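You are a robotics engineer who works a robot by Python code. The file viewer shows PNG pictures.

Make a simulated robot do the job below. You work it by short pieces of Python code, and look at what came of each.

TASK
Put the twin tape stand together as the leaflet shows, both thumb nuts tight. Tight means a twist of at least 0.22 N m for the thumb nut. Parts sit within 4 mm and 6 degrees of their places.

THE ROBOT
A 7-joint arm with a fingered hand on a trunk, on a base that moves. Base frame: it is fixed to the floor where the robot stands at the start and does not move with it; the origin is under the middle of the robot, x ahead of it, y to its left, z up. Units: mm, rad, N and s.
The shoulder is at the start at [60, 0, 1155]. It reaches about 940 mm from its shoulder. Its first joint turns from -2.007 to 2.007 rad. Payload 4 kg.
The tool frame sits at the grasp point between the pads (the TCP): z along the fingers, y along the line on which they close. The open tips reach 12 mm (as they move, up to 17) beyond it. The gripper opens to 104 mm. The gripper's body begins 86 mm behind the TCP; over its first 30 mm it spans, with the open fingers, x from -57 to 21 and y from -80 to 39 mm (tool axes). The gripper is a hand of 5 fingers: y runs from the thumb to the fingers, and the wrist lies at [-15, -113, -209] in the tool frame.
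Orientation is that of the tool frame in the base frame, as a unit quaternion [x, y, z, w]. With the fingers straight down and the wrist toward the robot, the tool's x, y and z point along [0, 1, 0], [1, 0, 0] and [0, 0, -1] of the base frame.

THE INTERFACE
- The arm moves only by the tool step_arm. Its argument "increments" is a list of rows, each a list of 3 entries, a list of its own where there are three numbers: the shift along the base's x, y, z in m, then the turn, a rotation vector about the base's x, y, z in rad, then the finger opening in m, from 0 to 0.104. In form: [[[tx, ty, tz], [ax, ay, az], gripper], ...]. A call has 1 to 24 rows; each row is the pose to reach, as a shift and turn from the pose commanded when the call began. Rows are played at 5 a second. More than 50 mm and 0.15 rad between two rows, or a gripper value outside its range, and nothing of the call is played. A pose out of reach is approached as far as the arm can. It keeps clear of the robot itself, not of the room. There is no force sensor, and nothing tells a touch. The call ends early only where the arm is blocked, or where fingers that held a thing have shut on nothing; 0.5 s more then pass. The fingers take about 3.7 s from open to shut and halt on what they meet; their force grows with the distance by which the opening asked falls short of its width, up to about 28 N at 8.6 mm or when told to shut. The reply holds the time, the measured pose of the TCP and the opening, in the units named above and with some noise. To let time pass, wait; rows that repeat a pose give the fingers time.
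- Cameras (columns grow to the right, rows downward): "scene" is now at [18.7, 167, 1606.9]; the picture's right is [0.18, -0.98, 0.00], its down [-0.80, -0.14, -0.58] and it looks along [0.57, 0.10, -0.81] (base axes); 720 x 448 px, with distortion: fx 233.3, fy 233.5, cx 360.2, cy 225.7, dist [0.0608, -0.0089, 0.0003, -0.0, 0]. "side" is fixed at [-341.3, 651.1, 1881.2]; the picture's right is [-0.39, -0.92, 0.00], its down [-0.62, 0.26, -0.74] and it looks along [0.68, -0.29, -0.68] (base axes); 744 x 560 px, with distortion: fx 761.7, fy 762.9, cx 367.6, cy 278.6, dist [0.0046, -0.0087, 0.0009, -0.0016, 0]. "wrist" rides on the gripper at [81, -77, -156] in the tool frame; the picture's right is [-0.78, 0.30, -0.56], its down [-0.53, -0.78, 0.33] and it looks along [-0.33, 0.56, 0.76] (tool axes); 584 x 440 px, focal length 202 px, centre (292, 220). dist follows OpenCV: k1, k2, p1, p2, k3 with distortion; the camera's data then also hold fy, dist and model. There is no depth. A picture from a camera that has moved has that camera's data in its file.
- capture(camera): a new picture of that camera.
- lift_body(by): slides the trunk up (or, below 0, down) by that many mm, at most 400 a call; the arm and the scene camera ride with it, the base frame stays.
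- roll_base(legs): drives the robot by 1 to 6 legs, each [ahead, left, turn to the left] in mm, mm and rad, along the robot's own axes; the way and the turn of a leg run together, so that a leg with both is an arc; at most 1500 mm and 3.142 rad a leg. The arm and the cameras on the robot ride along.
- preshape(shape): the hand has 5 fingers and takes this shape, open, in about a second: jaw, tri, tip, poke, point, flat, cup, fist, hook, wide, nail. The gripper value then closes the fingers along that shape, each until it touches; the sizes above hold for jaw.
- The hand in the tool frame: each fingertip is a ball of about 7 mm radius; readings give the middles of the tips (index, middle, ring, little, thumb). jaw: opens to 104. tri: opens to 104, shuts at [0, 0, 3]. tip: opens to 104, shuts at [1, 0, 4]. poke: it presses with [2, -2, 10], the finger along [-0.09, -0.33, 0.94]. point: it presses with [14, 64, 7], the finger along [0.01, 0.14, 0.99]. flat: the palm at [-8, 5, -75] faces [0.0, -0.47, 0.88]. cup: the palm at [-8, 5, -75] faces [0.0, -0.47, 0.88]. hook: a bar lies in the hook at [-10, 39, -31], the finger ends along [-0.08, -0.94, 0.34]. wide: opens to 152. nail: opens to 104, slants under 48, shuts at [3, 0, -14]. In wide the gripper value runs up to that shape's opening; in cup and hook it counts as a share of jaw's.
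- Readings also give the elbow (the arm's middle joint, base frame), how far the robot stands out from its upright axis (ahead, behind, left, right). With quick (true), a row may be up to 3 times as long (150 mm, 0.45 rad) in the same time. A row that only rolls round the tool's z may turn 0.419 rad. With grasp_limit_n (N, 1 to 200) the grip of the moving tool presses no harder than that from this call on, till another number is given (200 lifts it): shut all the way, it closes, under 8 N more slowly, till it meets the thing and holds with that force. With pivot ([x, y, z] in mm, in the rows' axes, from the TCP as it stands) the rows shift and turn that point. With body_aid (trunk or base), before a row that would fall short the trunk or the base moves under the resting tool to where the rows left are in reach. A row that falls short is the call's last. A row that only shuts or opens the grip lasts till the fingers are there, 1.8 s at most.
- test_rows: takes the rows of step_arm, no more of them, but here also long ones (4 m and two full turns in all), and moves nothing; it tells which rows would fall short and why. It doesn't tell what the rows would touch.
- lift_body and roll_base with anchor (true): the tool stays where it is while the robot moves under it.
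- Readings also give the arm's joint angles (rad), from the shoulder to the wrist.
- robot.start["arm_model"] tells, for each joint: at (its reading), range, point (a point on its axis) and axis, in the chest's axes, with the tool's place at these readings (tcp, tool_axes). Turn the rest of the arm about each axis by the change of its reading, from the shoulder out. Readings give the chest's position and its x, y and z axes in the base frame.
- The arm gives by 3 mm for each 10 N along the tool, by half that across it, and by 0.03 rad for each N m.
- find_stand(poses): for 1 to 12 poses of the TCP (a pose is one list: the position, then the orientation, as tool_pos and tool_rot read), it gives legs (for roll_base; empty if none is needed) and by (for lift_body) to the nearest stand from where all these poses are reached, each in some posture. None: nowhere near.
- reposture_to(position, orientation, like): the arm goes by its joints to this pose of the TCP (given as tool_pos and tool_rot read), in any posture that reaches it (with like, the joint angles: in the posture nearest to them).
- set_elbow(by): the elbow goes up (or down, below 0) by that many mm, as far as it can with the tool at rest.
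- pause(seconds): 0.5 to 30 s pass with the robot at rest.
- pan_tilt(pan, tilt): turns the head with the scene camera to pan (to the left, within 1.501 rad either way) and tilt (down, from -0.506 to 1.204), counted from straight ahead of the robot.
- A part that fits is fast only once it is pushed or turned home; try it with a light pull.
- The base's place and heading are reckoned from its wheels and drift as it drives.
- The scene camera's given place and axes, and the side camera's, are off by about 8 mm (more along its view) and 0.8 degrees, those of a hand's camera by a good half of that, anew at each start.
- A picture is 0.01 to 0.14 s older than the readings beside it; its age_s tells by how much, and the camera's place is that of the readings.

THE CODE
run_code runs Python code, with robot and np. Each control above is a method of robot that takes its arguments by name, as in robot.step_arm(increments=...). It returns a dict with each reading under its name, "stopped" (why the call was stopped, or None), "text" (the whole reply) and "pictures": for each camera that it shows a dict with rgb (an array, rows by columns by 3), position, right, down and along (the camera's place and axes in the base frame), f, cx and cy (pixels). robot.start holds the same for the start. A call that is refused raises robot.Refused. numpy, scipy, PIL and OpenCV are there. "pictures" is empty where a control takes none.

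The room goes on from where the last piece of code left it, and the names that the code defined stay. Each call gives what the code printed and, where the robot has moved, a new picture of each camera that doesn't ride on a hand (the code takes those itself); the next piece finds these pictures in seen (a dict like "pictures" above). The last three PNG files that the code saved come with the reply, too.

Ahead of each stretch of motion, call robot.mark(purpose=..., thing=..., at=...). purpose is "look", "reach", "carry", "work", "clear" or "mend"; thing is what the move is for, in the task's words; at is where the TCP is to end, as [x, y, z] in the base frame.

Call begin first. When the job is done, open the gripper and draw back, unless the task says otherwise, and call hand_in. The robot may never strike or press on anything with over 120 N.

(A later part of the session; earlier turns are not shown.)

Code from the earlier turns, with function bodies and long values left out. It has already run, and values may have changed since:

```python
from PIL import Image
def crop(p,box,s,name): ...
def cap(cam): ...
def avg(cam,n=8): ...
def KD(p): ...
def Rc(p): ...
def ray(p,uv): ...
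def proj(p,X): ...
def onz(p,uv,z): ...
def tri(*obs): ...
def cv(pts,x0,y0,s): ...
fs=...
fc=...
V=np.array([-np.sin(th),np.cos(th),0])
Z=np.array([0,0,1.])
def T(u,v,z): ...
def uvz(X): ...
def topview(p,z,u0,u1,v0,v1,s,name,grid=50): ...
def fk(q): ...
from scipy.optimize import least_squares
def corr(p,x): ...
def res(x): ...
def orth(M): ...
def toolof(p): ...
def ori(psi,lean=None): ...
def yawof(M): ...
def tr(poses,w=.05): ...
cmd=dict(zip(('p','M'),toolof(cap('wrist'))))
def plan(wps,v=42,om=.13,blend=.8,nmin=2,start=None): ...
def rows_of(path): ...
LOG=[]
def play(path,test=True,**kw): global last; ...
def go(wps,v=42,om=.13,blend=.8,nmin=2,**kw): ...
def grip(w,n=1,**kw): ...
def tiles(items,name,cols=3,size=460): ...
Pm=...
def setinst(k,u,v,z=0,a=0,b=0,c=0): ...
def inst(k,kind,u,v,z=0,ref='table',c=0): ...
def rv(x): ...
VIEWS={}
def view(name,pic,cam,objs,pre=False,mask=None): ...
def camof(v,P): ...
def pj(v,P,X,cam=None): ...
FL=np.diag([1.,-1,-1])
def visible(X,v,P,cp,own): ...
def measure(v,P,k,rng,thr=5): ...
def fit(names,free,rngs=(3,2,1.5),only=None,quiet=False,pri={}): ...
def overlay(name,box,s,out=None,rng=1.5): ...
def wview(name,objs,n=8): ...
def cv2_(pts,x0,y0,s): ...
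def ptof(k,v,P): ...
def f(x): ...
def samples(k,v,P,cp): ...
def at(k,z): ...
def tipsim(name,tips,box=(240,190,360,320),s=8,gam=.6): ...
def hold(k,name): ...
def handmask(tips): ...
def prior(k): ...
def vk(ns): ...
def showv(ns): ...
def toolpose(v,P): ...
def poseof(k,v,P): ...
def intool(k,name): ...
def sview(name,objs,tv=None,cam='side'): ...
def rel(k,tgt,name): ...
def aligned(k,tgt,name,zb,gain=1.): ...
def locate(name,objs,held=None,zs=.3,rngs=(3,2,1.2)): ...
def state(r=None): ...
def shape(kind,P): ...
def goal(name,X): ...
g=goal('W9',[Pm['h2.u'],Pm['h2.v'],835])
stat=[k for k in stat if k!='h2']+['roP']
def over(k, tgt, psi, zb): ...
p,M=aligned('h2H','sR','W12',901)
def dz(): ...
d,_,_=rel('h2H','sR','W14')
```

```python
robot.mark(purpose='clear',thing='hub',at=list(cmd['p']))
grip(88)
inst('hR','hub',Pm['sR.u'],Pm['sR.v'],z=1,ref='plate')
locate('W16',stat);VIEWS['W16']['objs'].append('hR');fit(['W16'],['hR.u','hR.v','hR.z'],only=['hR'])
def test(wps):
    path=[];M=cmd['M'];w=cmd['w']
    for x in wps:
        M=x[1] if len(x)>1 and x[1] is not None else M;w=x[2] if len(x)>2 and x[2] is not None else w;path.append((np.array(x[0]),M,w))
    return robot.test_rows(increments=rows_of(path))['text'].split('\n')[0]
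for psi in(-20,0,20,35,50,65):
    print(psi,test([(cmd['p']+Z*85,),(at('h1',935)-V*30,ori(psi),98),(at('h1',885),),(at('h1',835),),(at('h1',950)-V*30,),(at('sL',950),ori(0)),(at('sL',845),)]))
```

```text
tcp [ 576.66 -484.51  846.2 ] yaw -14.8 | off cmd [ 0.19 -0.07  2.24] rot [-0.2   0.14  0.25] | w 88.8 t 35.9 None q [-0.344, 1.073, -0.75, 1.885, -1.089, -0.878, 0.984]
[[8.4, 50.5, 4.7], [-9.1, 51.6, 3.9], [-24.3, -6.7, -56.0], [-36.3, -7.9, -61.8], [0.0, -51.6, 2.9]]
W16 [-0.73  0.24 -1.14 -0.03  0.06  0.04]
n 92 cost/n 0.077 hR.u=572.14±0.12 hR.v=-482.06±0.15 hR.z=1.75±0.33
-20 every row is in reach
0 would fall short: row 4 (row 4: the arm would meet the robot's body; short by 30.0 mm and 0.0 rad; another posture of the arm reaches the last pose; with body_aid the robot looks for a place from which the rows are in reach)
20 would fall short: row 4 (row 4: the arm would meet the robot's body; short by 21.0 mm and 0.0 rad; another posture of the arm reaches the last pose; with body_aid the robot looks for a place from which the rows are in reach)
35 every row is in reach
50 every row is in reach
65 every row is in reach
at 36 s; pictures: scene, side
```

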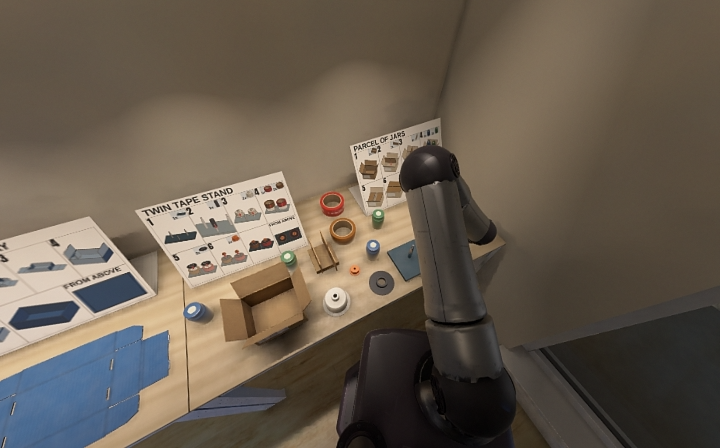

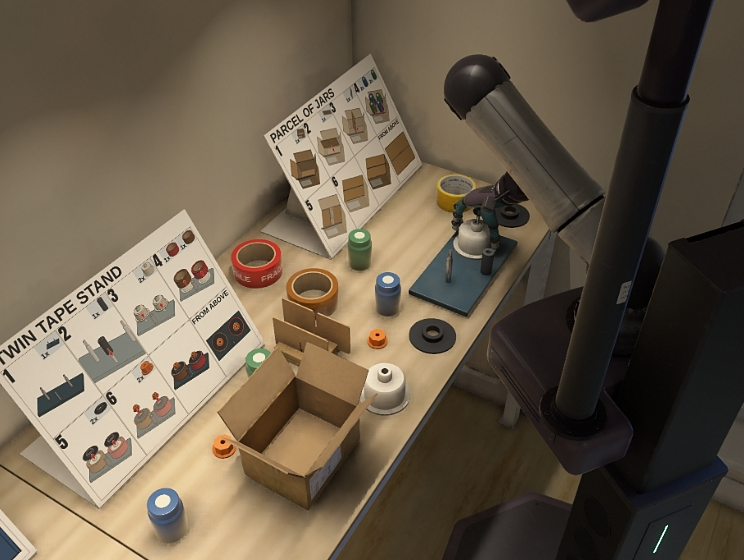

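```python
robot.mark(purpose='reach',thing='second hub',at=list(at('h1',835)))
go([(cmd['p']+Z*90,),(at('h1',935)-V*15,ori(-20),98),(at('h1',885),)],blend=1.)
stat=stat+['hR']
locate('W17',stat)
overlay('W17',(0,0,584,440),2.3,'a.png');print(toolpose(VIEWS['W17'],Pm)[0])
```

```text
tcp [541.46 -32.45 886.9 ] yaw -19.7 | off cmd [1.34 2.13 1.9 ] rot [-0.18  0.19  0.31] | w 96.6 t 41.9 None q [-1.518, 0.637, -0.304, 2.36, 1.096, -0.407, -0.115]
W17 [-2.47 -0.34 -1.54 -0.    0.02  0.09]
[539.72 -31.39 885.71]
at 42 s; pictures: scene, side, a.png
```

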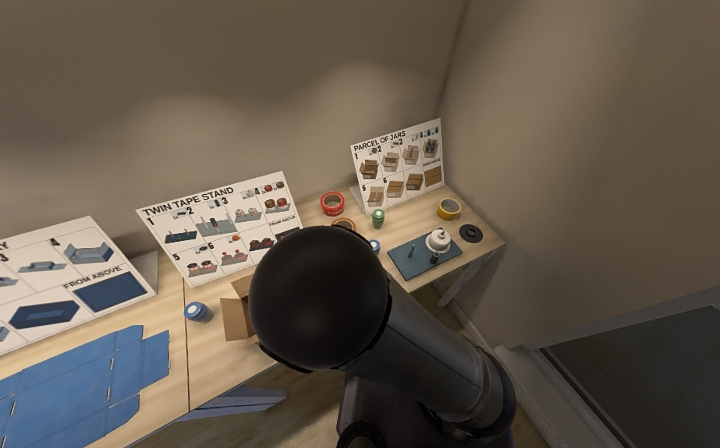

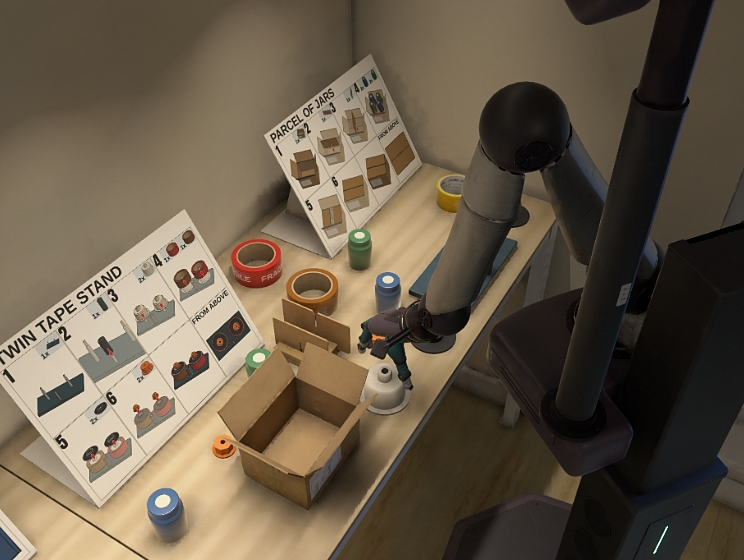

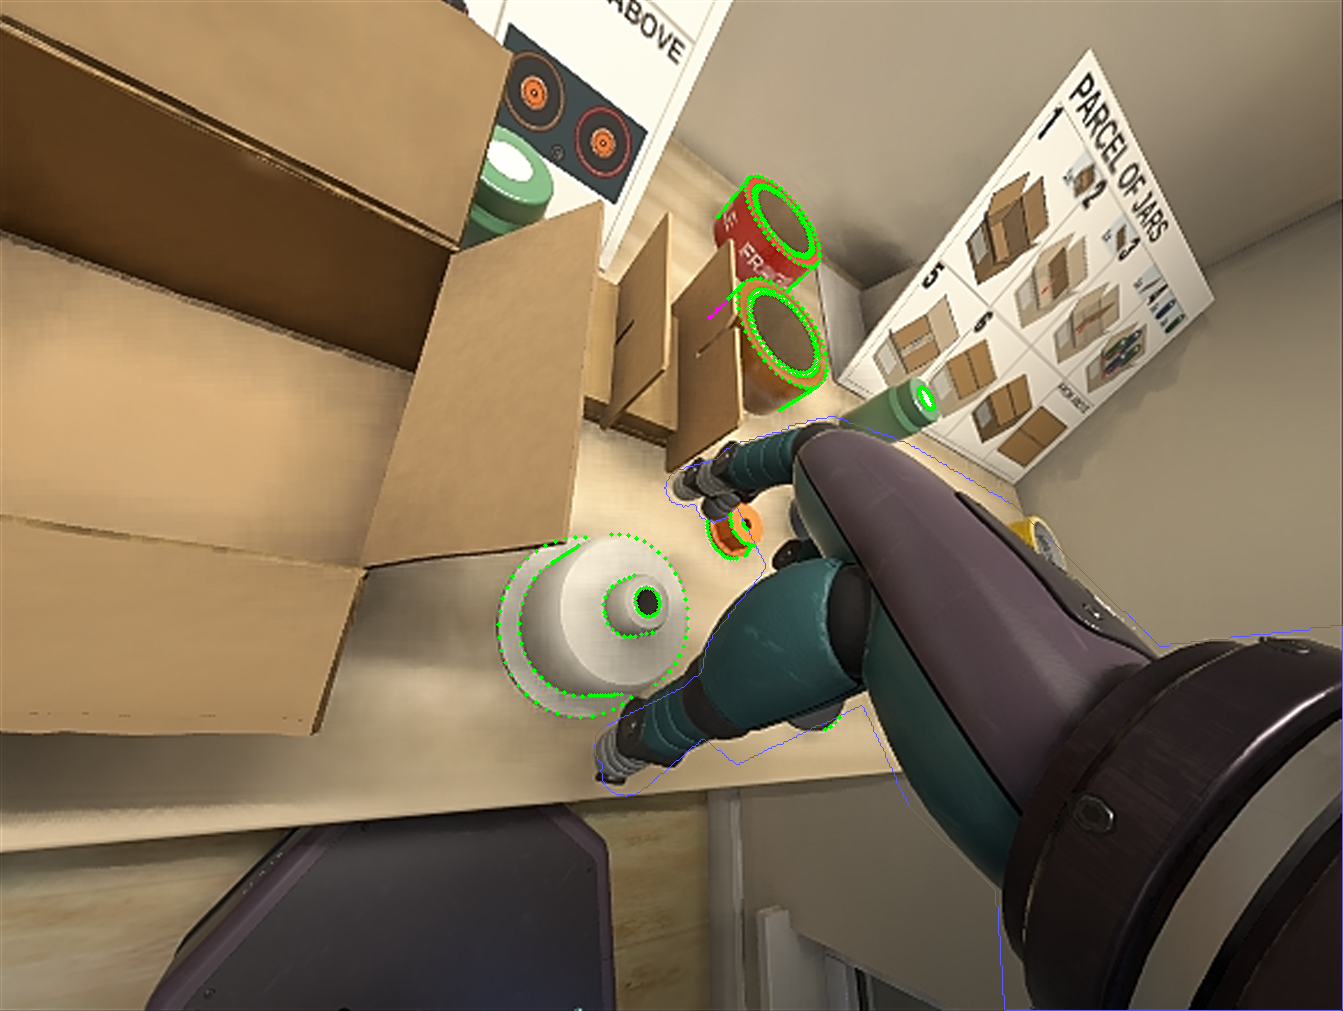

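```python
def tri2(*obs):
    s=least_squares(lambda X:np.concatenate([pj(VIEWS[n],Pm,X)[0]-uv for n,uv in obs]),[650,0,850.]);return s.x,np.abs(s.fun).max().round(1)
w17={'rfF':(569,541),'rfB':(602,201),'ffR':(316,734),'tFR':(364,568),'bfR':(513,55),'tBR':(456,250),'dv1':(732,241),'dv2':(667,212),'plTL':(1089,48),'plTR':(1215,298),'lf':(836,385),'tl2':(603,273)}
OB={}
for k,uv in w17.items():
    OB[k],e=tri2(('W17',np.array(uv)/2.3),('S0',fs[k]),('C0',fc[k]));print(k,OB[k],e)
print('dv1f',tri2(('W17',np.array((742,427))/2.3),('S0',(190+799/5-.5,290+180/5-.5))))
assert OB['ffR'][2]<955 and OB['rfF'][1]>25
g=goal('W17',[Pm['h1.u'],Pm['h1.v'],834.5])+cmd['M'][:,1]*2.5
go([(np.r_[g[:2],g[2]+32],),(g,None,92)],v=22)
locate('W18',stat);hold('h1','W18')
grip(0,grasp_limit_n=16)
stat=[k for k in stat if k!='h1']
locate('W19',stat,'h1H')
Image.fromarray(np.hstack([overlay('W18',(190,170,370,350),5),overlay('W19',(190,170,370,350),5)])).save('a.png')
```

```text
rfF [532.52  32.58 939.22] 0.8
rfB [651.96  35.66 942.08] 0.2
Traceback (most recent call last):
  File "code28", line 7, in <module>
    OB[k],e=tri2(('W17',np.array(uv)/2.3),('S0',fs[k]),('C0',fc[k]));print(k,OB[k],e)
                                                             ~~^^^
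KeyError: 'ffR'
at 42 s; pictures: none, as the robot has not moved
```

```python
for k,uv in w17.items():
    OB[k],e=tri2(('W17',np.array(uv)/2.3),('S0',fs[k]),*([('C0',fc[k])] if k in fc else []));print(k,OB[k],e)
print('dv1f',tri2(('W17',np.array((742,427))/2.3),('S0',(190+799/5-.5,290+180/5-.5))))
assert OB['ffR'][2]<955 and OB['rfF'][1]>25
g=goal('W17',[Pm['h1.u'],Pm['h1.v'],834.5])+cmd['M'][:,1]*2.5
go([(np.r_[g[:2],g[2]+32],),(g,None,92)],v=22)
locate('W18',stat);hold('h1','W18')
grip(0,grasp_limit_n=16)
stat=[k for k in stat if k!='h1']
locate('W19',stat,'h1H')
Image.fromarray(np.hstack([overlay('W18',(190,170,370,350),5),overlay('W19',(190,170,370,350),5)])).save('a.png')
```

```text
rfF [532.52  32.58 939.22] 0.8
rfB [651.96  35.66 942.08] 0.2
ffR [491.71  70.9  946.47] 0.7
tFR [530.31  71.56 890.64] 0.7
bfR [685.68  72.35 946.53] 0.5
tBR [653.91  72.73 891.97] 1.1
dv1 [790.96 -79.75 881.39] 0.6
dv2 [775.07 -27.33 881.86] 0.7
plTL [ 979.56 -299.96 1066.03] 1.7
plTR [ 975.26 -715.94 1065.54] 0.8
lf [ 830.59 -304.62  797.31] 0.8
tl2 [801.25 -22.48 799.89] 0.5
dv1f (array([645.97, -87.21, 875.41]), np.float64(0.1))
tcp [541.55 -36.73 835.7 ] yaw -19.7 | off cmd [-1.31  1.89  1.91] rot [-0.32  0.26  0.31] | w 96.2 t 43.3 None q [-1.388, 0.824, -0.178, 2.314, 0.88, -0.536, 0.117]
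W18 [-3.26 -1.54 -0.92 -0.   -0.05  0.03]
expected in tool [ 1.31 -1.97 33.82]
tcp [541.55 -36.73 835.7 ] yaw -19.8 | off cmd [-1.31  1.89  1.91] rot [-0.29  0.15  0.22] | w 74.5 t 45.4 None q [-1.388, 0.826, -0.178, 2.314, 0.881, -0.536, 0.119]
[[8.7, 43.5, 5.2], [-9.3, 40.0, 4.7], [-26.0, -7.6, -61.9], [-36.1, -7.9, -67.9], [1.3, -40.7, 2.8]]
W19 [-2.89 -1.08 -1.07 -0.04 -0.    0.06]
n 105 cost/n 0.114 h1H.u=1.60±0.13 h1H.v=-1.66±0.15 h1H.z=33.61±0.26 h1H.a=0.15°±0.21 h1H.b=0.35°±0.23
at 45 s; pictures: scene, side, a.png
```

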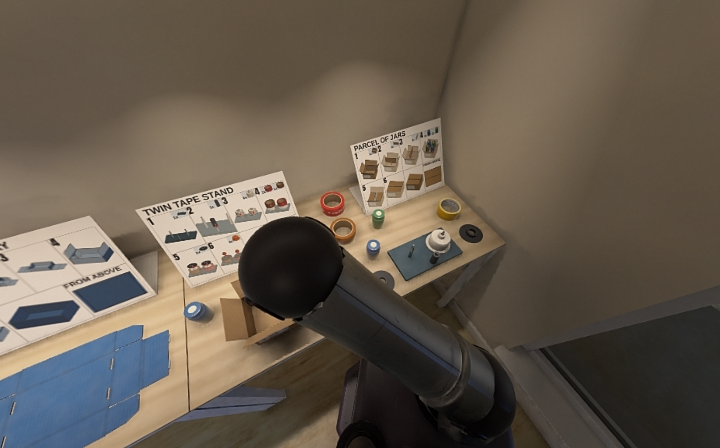

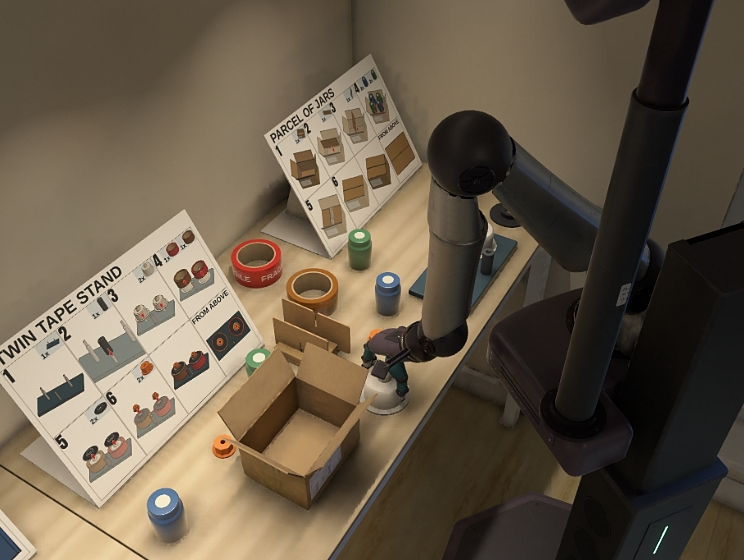

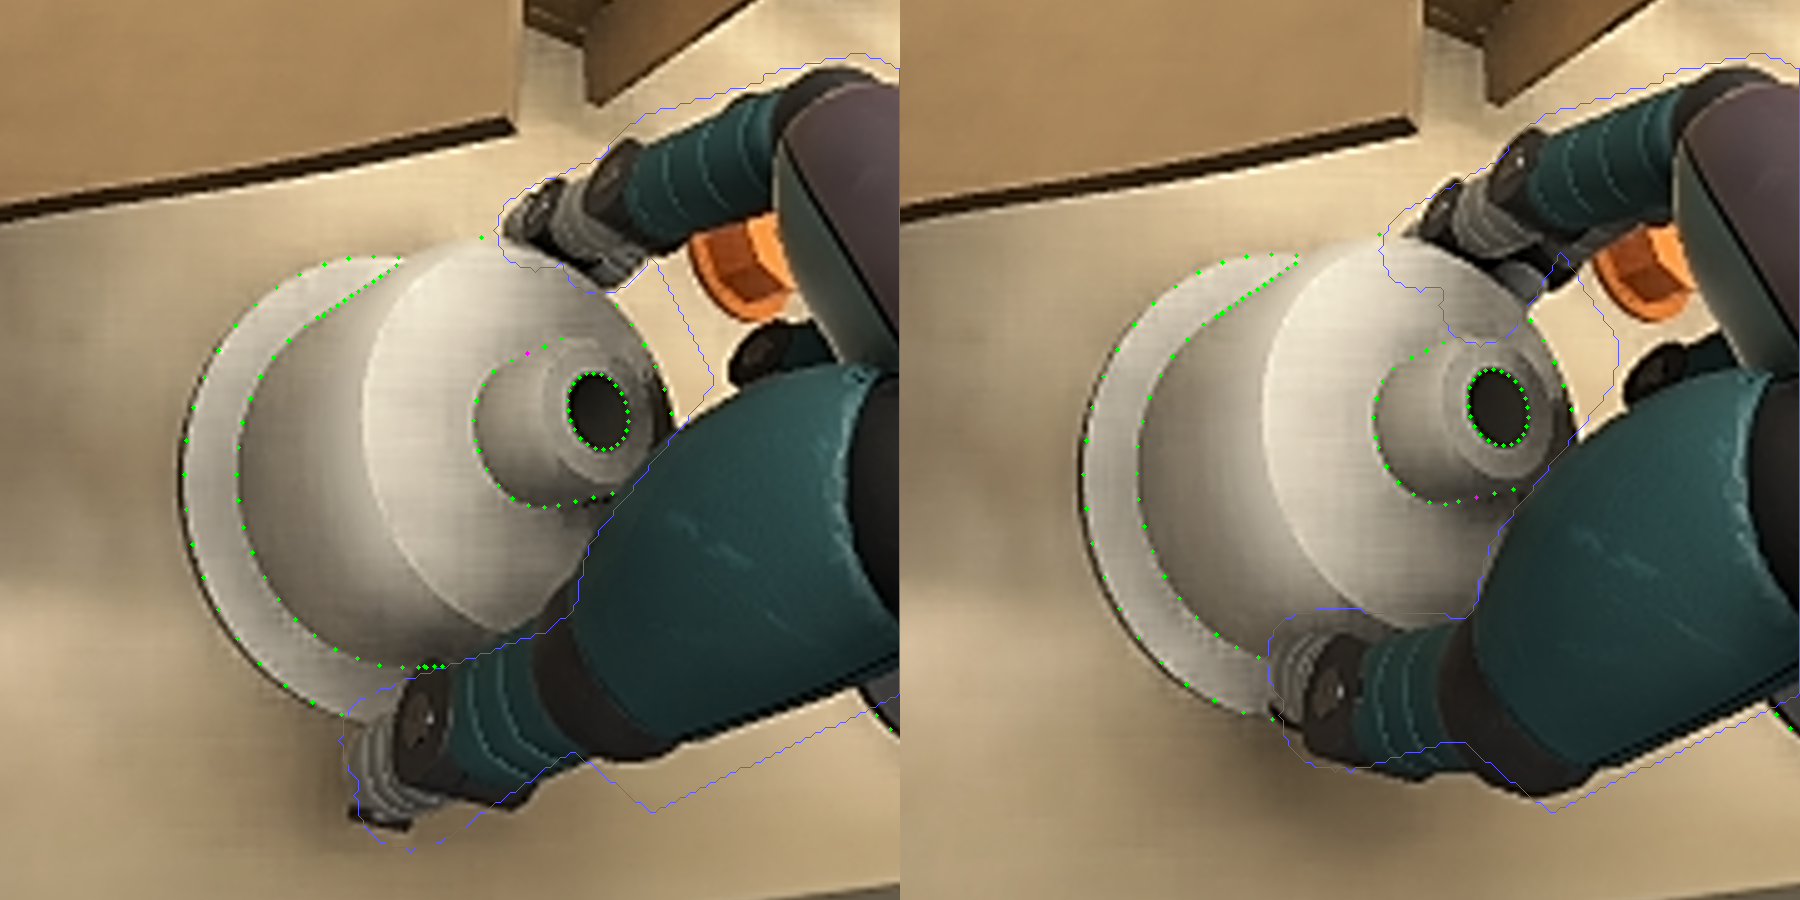

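```python
p=avg('wrist')
tiles([(VIEWS['W11']['pic'],(300,250),85),(VIEWS['W19']['pic'],(300,250),85),(p,(300,250),85)],'a.png',size=620)
print(last['text'])
```

```text
t: 45.4
tool_pos: [458.7, 290.2, 835.7]
tool_rot: [0.599, 0.801, -0.002, 0.002]
width: 74.5
shape: tri
fingertips: [[8.7, 43.5, 5.2], [-9.3, 40.0, 4.7], [-26.0, -7.6, -61.9], [-36.1, -7.9, -67.9], [1.3, -40.7, 2.8]]
joint angles: [-1.388, 0.826, -0.178, 2.314, 0.881, -0.536, 0.119]
elbow: [314.2, 250.3, 1393.3]
joints allow a turn about the tool's z of: [5.236, -0.175]
trunk travel left (down, up): [-735.0, 255.0]
robot x, y, heading: [202.7, 3.7, -0.007]
stands out: [328.0, 276.0, 333.0, 276.0]
chest position: [204.2, 2.1, 1155.5]
chest axes: [[1.0, -0.0018, -0.0004], [0.0018, 1.0, -0.002], [0.0004, 0.002, 1.0]]
head pan, tilt: [0.176, 0.949]
at 45 s; pictures: a.png
```

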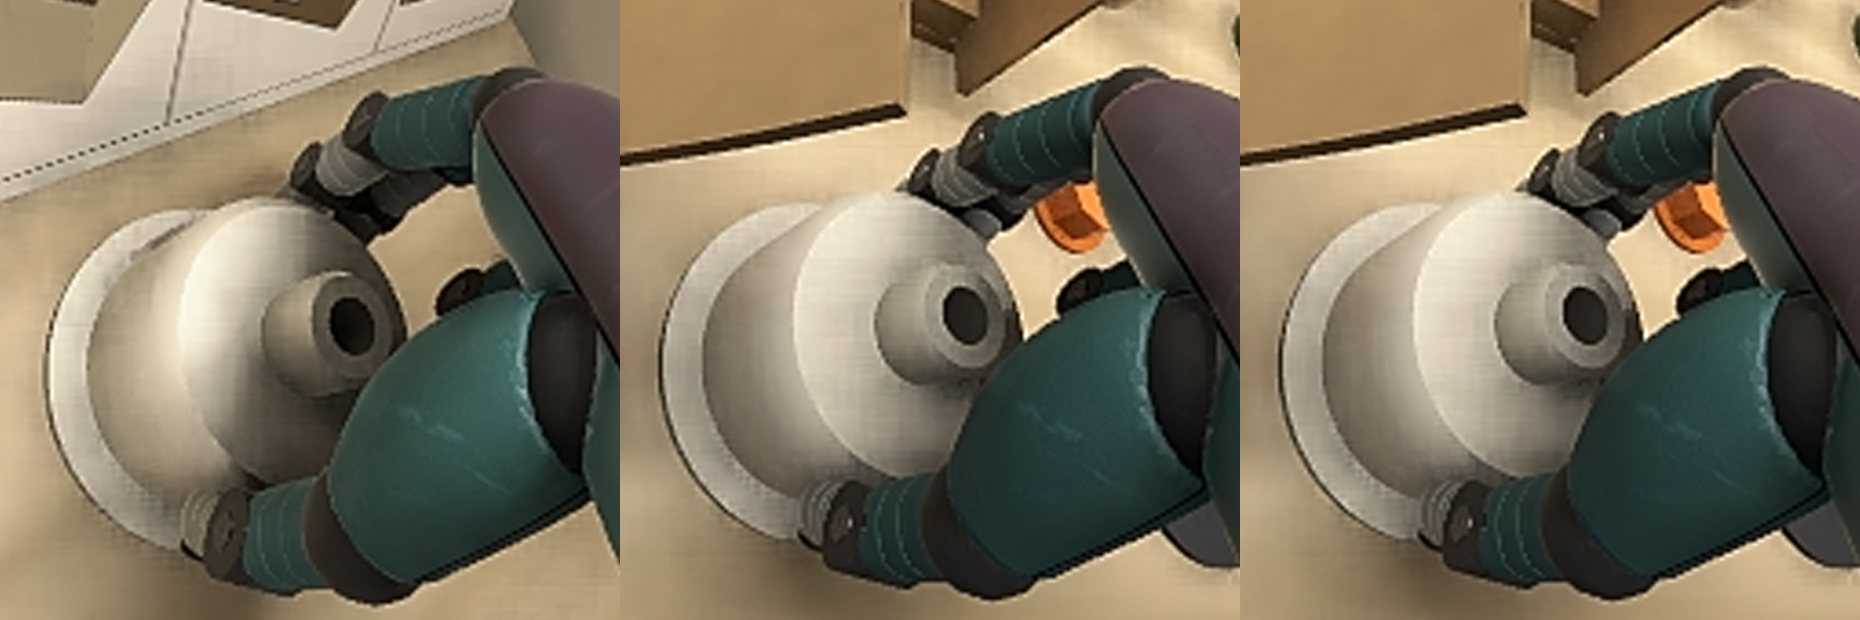

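```python
for c,r in LOG[-12:]: print(c['w'],r['width'],r['fingertips'])
s=avg('side')
tiles([(VIEWS['W9']['pic'],(315,210),40),(VIEWS['W10']['pic'],(315,210),40),(VIEWS['W11']['pic'],(315,210),40),(VIEWS['W17']['pic'],(315,210),40),(VIEWS['W18']['pic'],(315,210),40),(VIEWS['W19']['pic'],(315,210),40)],'a.png')
crop(s,(335,305,455,425),8,'b.png')
```

```text
36 35.7 [[8.3, 25.2, 3.5], [-9.0, 25.0, 3.8], [-24.8, -8.2, -55.3], [-37.6, -8.2, -62.1], [0.0, -26.1, 2.9]]
98.0 97.7 [[7.8, 55.0, 5.0], [-9.5, 56.1, 4.7], [-24.8, -8.2, -55.3], [-35.6, -7.9, -62.7], [0.3, -57.0, 1.8]]
92.00000000000006 92.7 [[9.1, 51.9, 3.9], [-8.7, 52.4, 3.3], [-24.4, -7.5, -57.1], [-35.6, -7.9, -62.7], [0.0, -51.7, 4.8]]
0 66.8 [[8.8, 39.3, 4.0], [-10.0, 38.7, 3.7], [-24.9, -6.5, -62.0], [-36.1, -8.1, -68.4], [0.2, -41.6, 3.4]]
0.0 66.4 [[8.8, 39.3, 4.0], [-10.0, 38.7, 3.7], [-24.7, -4.9, -65.9], [-36.6, -4.7, -71.0], [0.2, -41.6, 3.4]]
0.0 66.4 [[8.8, 39.3, 4.0], [-10.0, 38.7, 3.7], [-24.7, -4.9, -65.9], [-36.6, -4.7, -71.0], [0.2, -41.6, 3.4]]
0.0 66.4 [[8.8, 39.3, 4.0], [-10.0, 38.7, 3.7], [-24.7, -4.9, -65.9], [-36.6, -4.7, -71.0], [0.2, -41.6, 3.4]]
0.0 65.9 [[8.8, 39.3, 4.0], [-8.9, 37.8, 4.3], [-24.7, -4.9, -65.9], [-36.6, -4.7, -71.0], [0.4, -42.9, 2.5]]
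88 88.8 [[8.4, 50.5, 4.7], [-9.1, 51.6, 3.9], [-24.3, -6.7, -56.0], [-36.3, -7.9, -61.8], [0.0, -51.6, 2.9]]
97.99999999999999 96.6 [[8.6, 55.0, 4.7], [-9.0, 56.3, 4.0], [-25.1, -7.7, -55.1], [-36.3, -7.9, -61.8], [-0.5, -57.1, 2.4]]
92.0 96.2 [[7.7, 50.0, 4.8], [-9.0, 53.3, 3.9], [-25.1, -7.7, -55.1], [-36.3, -7.9, -61.8], [0.4, -53.2, 3.2]]
0 74.5 [[8.7, 43.5, 5.2], [-9.3, 40.0, 4.7], [-26.0, -7.6, -61.9], [-36.1, -7.9, -67.9], [1.3, -40.7, 2.8]]
at 45 s; pictures: a.png, b.png
```

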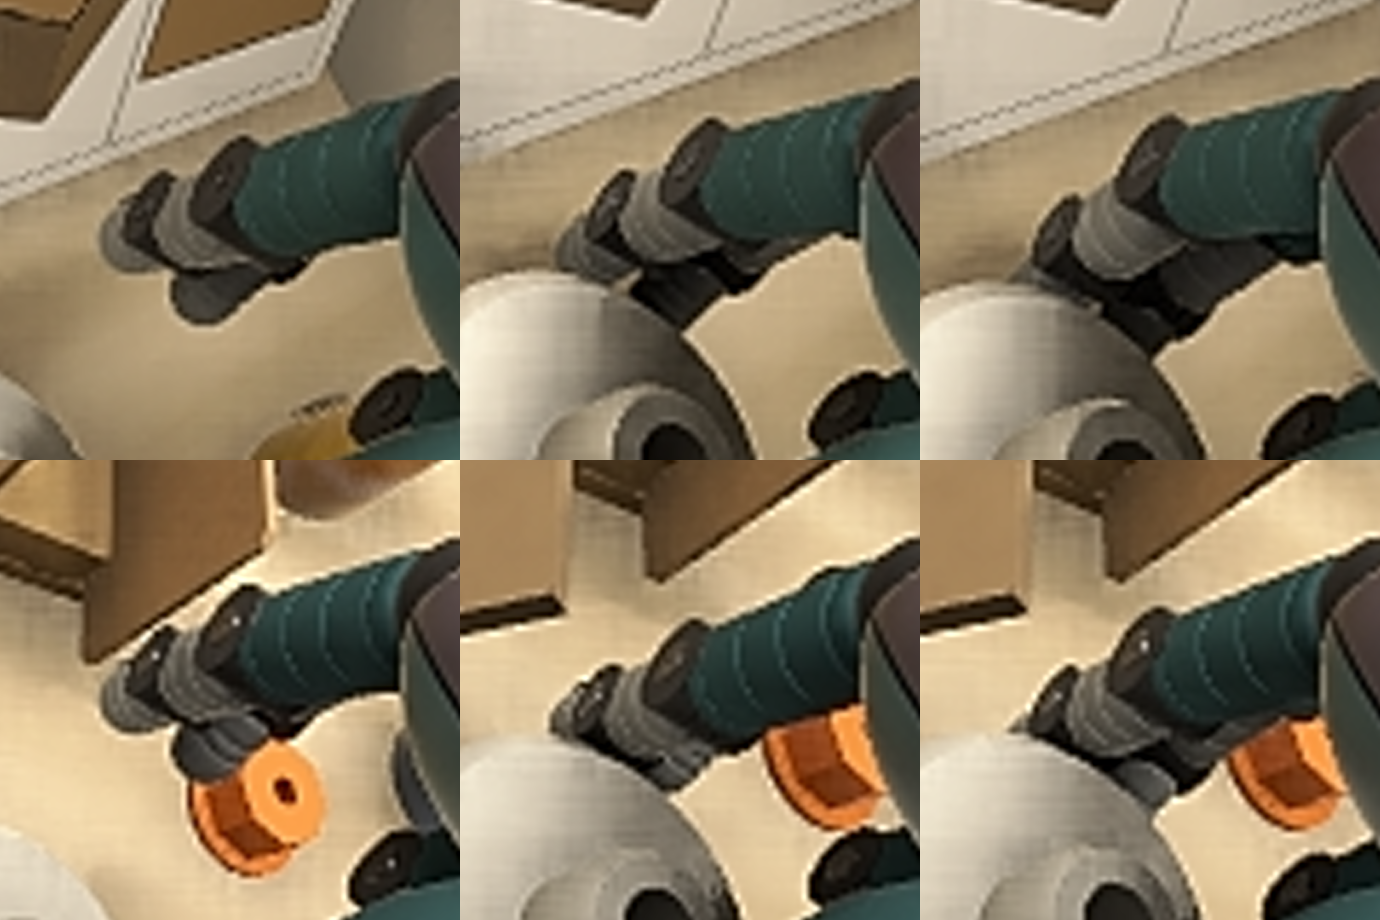

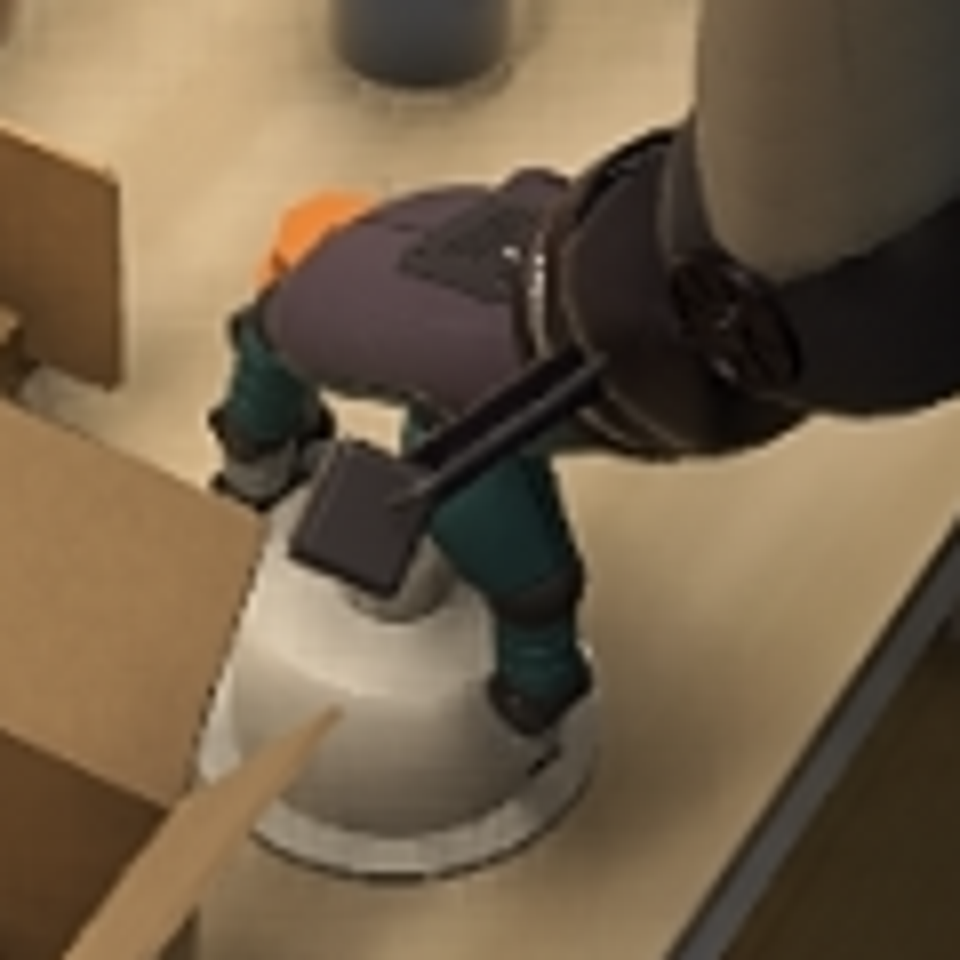

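```python
BIAS=T(-1,2,1)   # seen: true place minus commanded place
p,M=over('h1H','sL',-3,904)
robot.mark(purpose='carry',thing='second hub',at=list(p-Z*87))
go([(cmd['p']+Z*22,)],v=15)
locate('W20',stat,'h1H',zs=2);print(last['fingertips'])
assert abs(Pm['h1H.z']-33.3)<2.5 and abs(Pm['h1H.a'])<.05 and abs(Pm['h1H.b'])<.05
p,M=over('h1H','sL',-3,904);p=p-BIAS
go([(cmd['p']+Z*85-V*45,),(p+Z*25,M),(p,)],blend=1.1)
locate('W21',stat,'h1H');rel('h1H','sL','W21')
overlay('W21',(40,60,460,420),3,'a.png')
```

```text
tcp [541.52 -37.95 858.5 ] yaw -19.8 | off cmd [-1.34  0.67  2.71] rot [-0.32  0.26  0.22] | w 73.0 t 46.6 None q [-1.426, 0.742, -0.218, 2.34, 0.946, -0.483, 0.038]
W20 [-1.95  0.31 -1.58  0.01  0.03  0.1 ]
n 104 cost/n 0.083 h1H.u=1.31±0.13 h1H.v=-2.29±0.18 h1H.z=32.73±0.40 h1H.a=0.30°±0.22 h1H.b=-0.41°±0.25
[[8.7, 43.5, 5.2], [-9.3, 40.0, 4.7], [-24.5, -5.6, -64.7], [-37.4, -6.5, -70.3], [1.3, -40.7, 2.8]]
tcp [ 573.74 -351.02  937.8 ] yaw -2.7 | off cmd [-0.31  2.2   2.07] rot [-0.19  0.16  0.34] | w 73.6 t 50.3 None q [0.038, 0.499, -0.037, 2.192, -1.349, -0.408, 0.792]
W21 [-1.46 -0.87 -2.09  0.01 -0.    0.09]
n 105 cost/n 0.097 h1H.u=1.22±0.13 h1H.v=-2.26±0.17 h1H.z=32.76±0.24 h1H.a=0.20°±0.21 h1H.b=-0.44°±0.21
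h1H bottom [ 570.   -349.08  904.1 ] target-bottom [  1.01  -0.48 -89.  ] lean(deg,u,v) [-0.11  0.21] true tcp [ 572.02 -350.53  936.87]
at 50 s; pictures: scene, side, a.png
```

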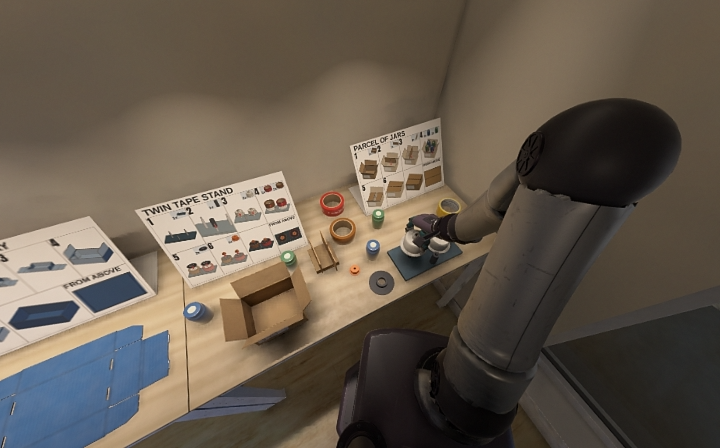

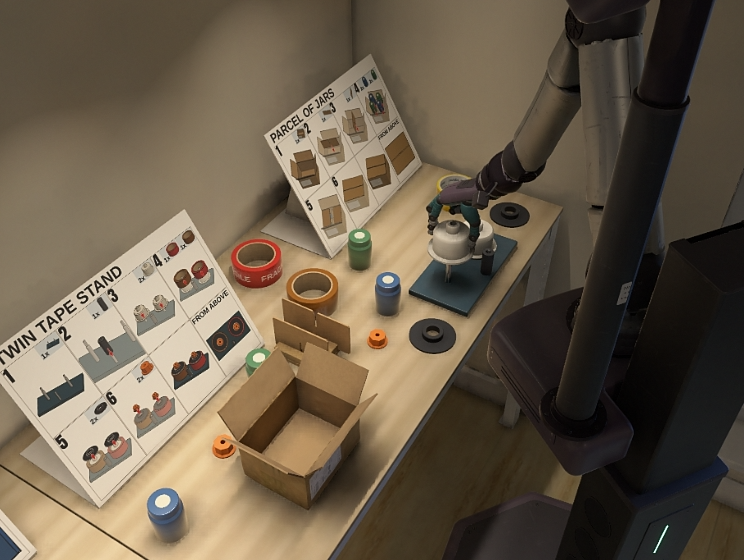

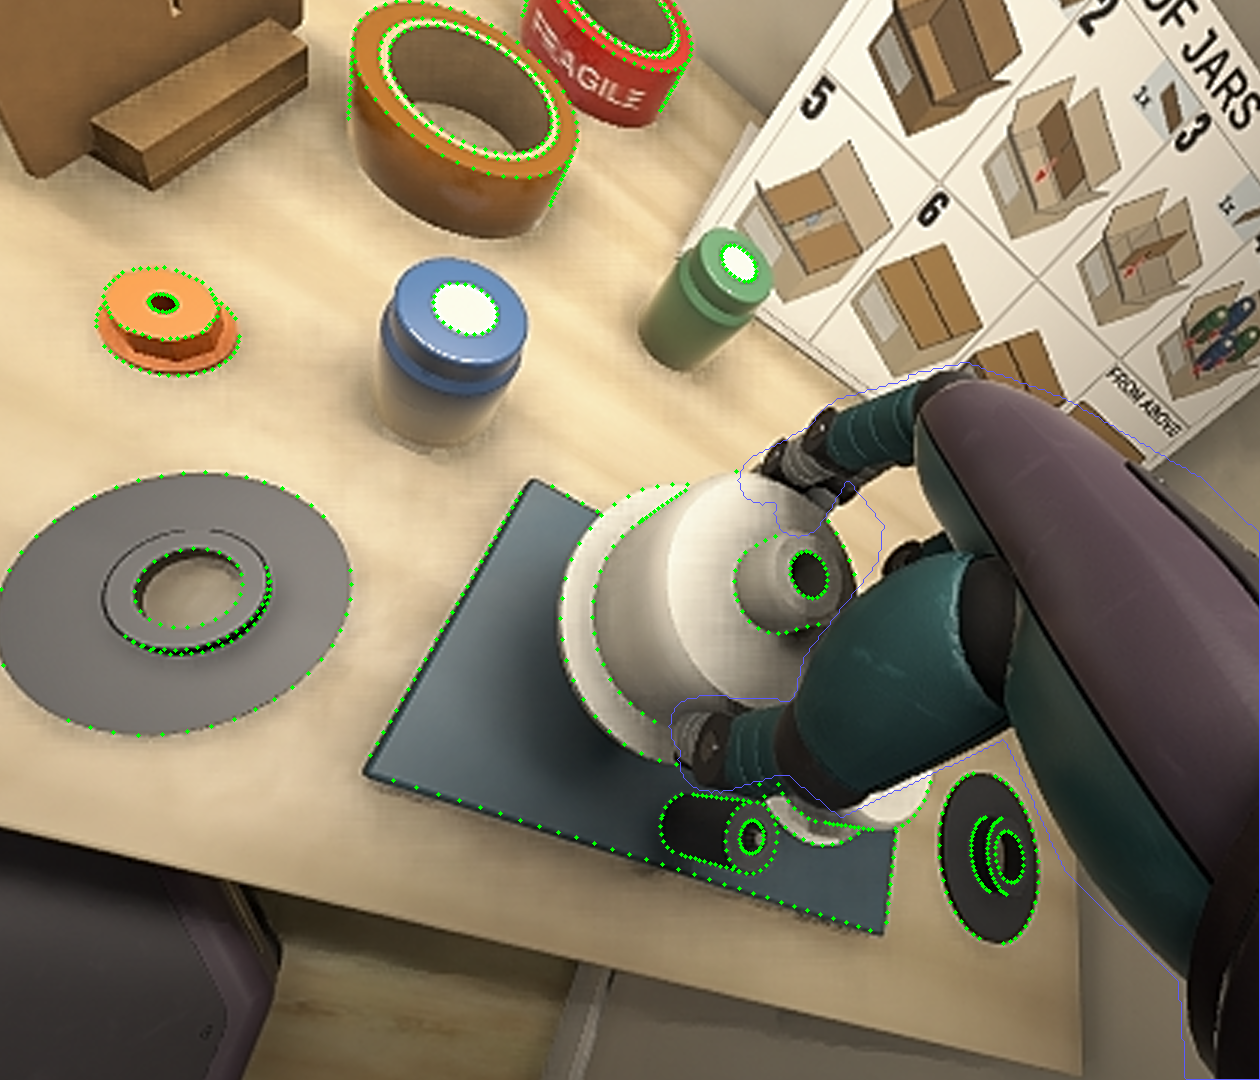

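```python
p,M=aligned('h1H','sL','W21',901)
go([(p,M),(p-Z*28,)],v=7,blend=0)
locate('W22',stat,'h1H',zs=1);d,_,_=rel('h1H','sL','W22')
if abs(d[2]+58)<2.5:
    go([(cmd['p']+T(0,0,d[2]),)],v=14)
    locate('W23',stat,'h1H',zs=1);rel('h1H','sL','W23')
    overlay('W23',(40,60,460,420),3,'a.png')
```

```text
h1H bottom [ 570.   -349.08  904.1 ] target-bottom [  1.01  -0.48 -89.  ] lean(deg,u,v) [-0.11  0.21] true tcp [ 572.02 -350.53  936.87]
tcp [ 575.62 -352.51  907.7 ] yaw -2.7 | off cmd [0.5  1.31 3.08] rot [-0.3   0.1   0.34] | w 73.5 t 52.1 None q [0.012, 0.604, -0.065, 2.178, -1.162, -0.45, 0.6]
W22 [-1.49 -0.5  -2.71  0.09 -0.1   0.11]
n 106 cost/n 0.106 h1H.u=1.41±0.13 h1H.v=-2.53±0.19 h1H.z=32.64±0.37 h1H.a=0.30°±0.20 h1H.b=-0.23°±0.24
h1H bottom [ 571.26 -349.32  872.75] target-bottom [ -0.25  -0.24 -57.64] lean(deg,u,v) [ 0.02 -0.04] true tcp [ 573.55 -351.    905.4 ]
tcp [ 574.79 -351.78  849.8 ] yaw -2.7 | off cmd [-0.33  2.04  2.82] rot [-0.36 -0.05  0.34] | w 72.9 t 53.7 None q [-0.042, 0.791, -0.12, 2.145, -0.927, -0.564, 0.37]
W23 [-2.76 -1.02 -1.31  0.04 -0.02  0.07]
n 96 cost/n 0.081 h1H.u=1.00±0.13 h1H.v=-2.27±0.18 h1H.z=32.56±0.52 h1H.a=0.14°±0.23 h1H.b=-0.49°±0.30
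h1H bottom [ 571.44 -349.37  817.07] target-bottom [-0.43 -0.19 -1.97] lean(deg,u,v) [-0.27  0.33] true tcp [ 573.41 -350.56  849.65]
at 54 s; pictures: scene, side, a.png
```

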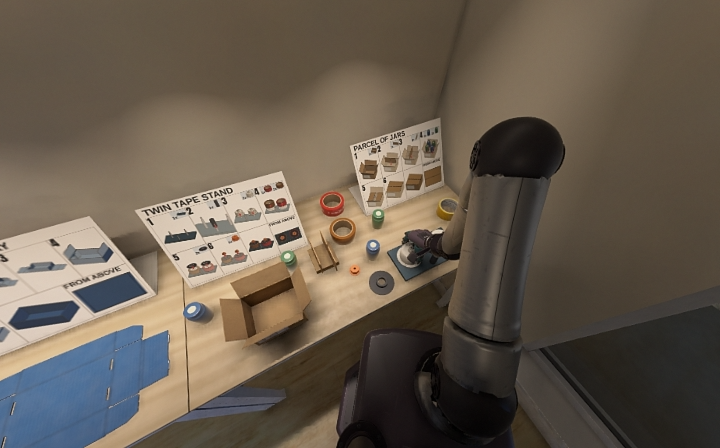

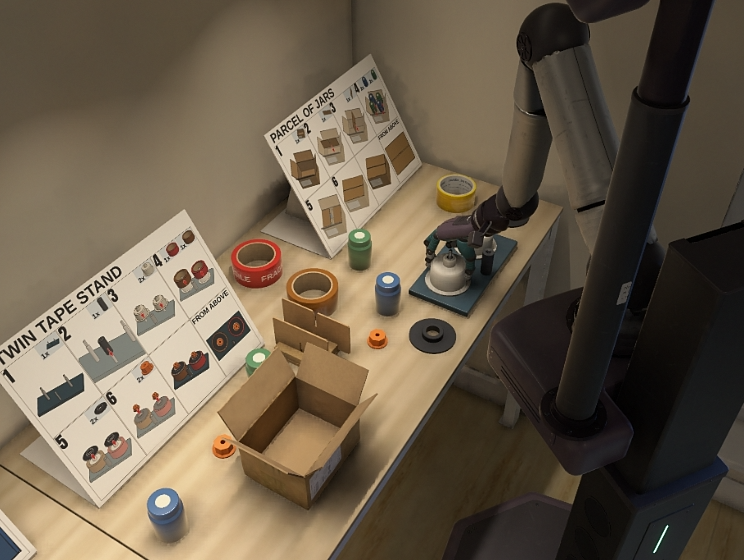

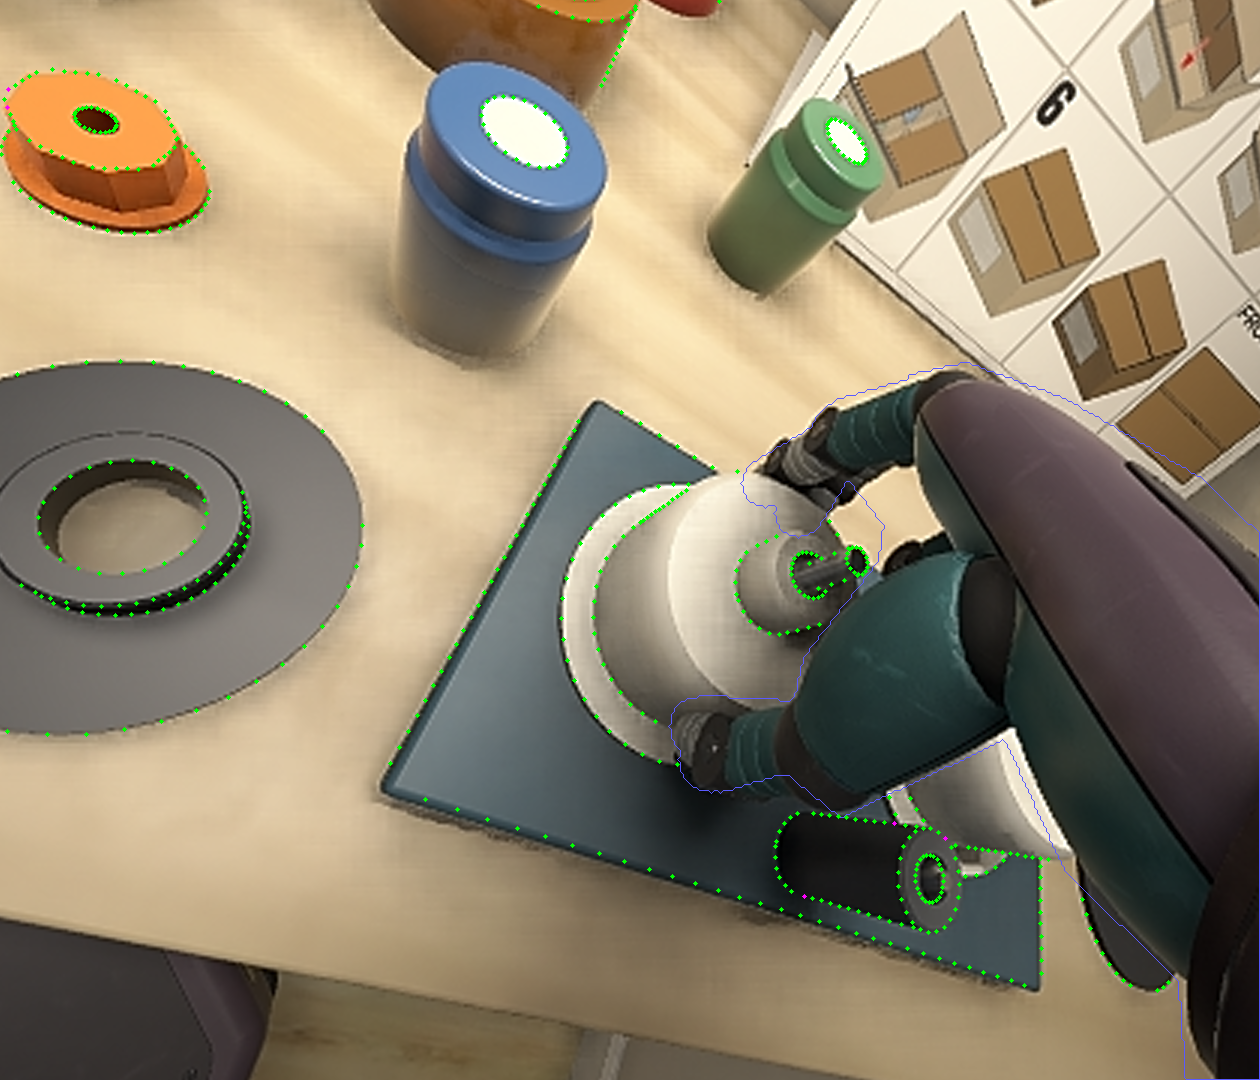

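```python
robot.mark(purpose='clear',thing='second hub',at=list(cmd['p']))
grip(90)
inst('hL','hub',Pm['sL.u'],Pm['sL.v'],z=1.7,ref='plate');stat=stat+['hL']
M=ori(-33);g=at('brown',825.5)+M[:,0]*6+M[:,1]*2-BIAS
robot.mark(purpose='reach',thing='brown tape roll',at=list(g))
go([(cmd['p']+Z*88,),(g+Z*105,M,104),(g+Z*70,)],blend=1.)
last=robot.preshape(shape='wide');cmd['w']=152.;print(last['width'],last['fingertips']);state(last)
locate('W24',stat)
overlay('W24',(0,0,584,440),2.3,'a.png');print(toolpose(VIEWS['W24'],Pm)[0],intool('brown','W24')[0])
```

```text
tcp [ 576.6  -352.86  849.3 ] yaw -2.7 | off cmd [1.48 0.96 2.32] rot [-0.3   0.1   0.34] | w 92.1 t 55.2 None q [-0.042, 0.794, -0.12, 2.143, -0.925, -0.564, 0.37]
[[8.0, 51.2, 3.5], [-8.7, 53.2, 4.0], [-24.5, -6.6, -57.0], [-36.2, -9.7, -63.7], [1.2, -53.1, 2.5]]
tcp [ 789.75 -163.74  897.7 ] yaw -32.7 | off cmd [-1.69  1.57  3.2 ] rot [-0.02  0.11  0.29] | w 101.6 t 58.3 None q [-1.115, 0.937, -0.555, 1.648, -0.063, 0.157, 0.869]
151.4 [[6.4, 82.2, -14.2], [-10.9, 82.0, -12.2], [-31.0, 77.4, -12.7], [-47.4, 70.8, -30.5], [-1.0, -82.9, -14.9]]
tcp [ 789.63 -163.9   897.7 ] yaw -32.7 | off cmd [-1.81  1.4   3.2 ] rot [-0.02  0.11  0.29] | w 151.4 t 59.2 None q [-1.114, 0.937, -0.555, 1.648, -0.063, 0.157, 0.869]
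W24 [-2.24 -0.71 -0.85  0.09 -0.08  0.05]
[ 790.15 -162.95  895.74] [-6.1  -1.44 95.14]
at 59 s; pictures: scene, side, a.png
```

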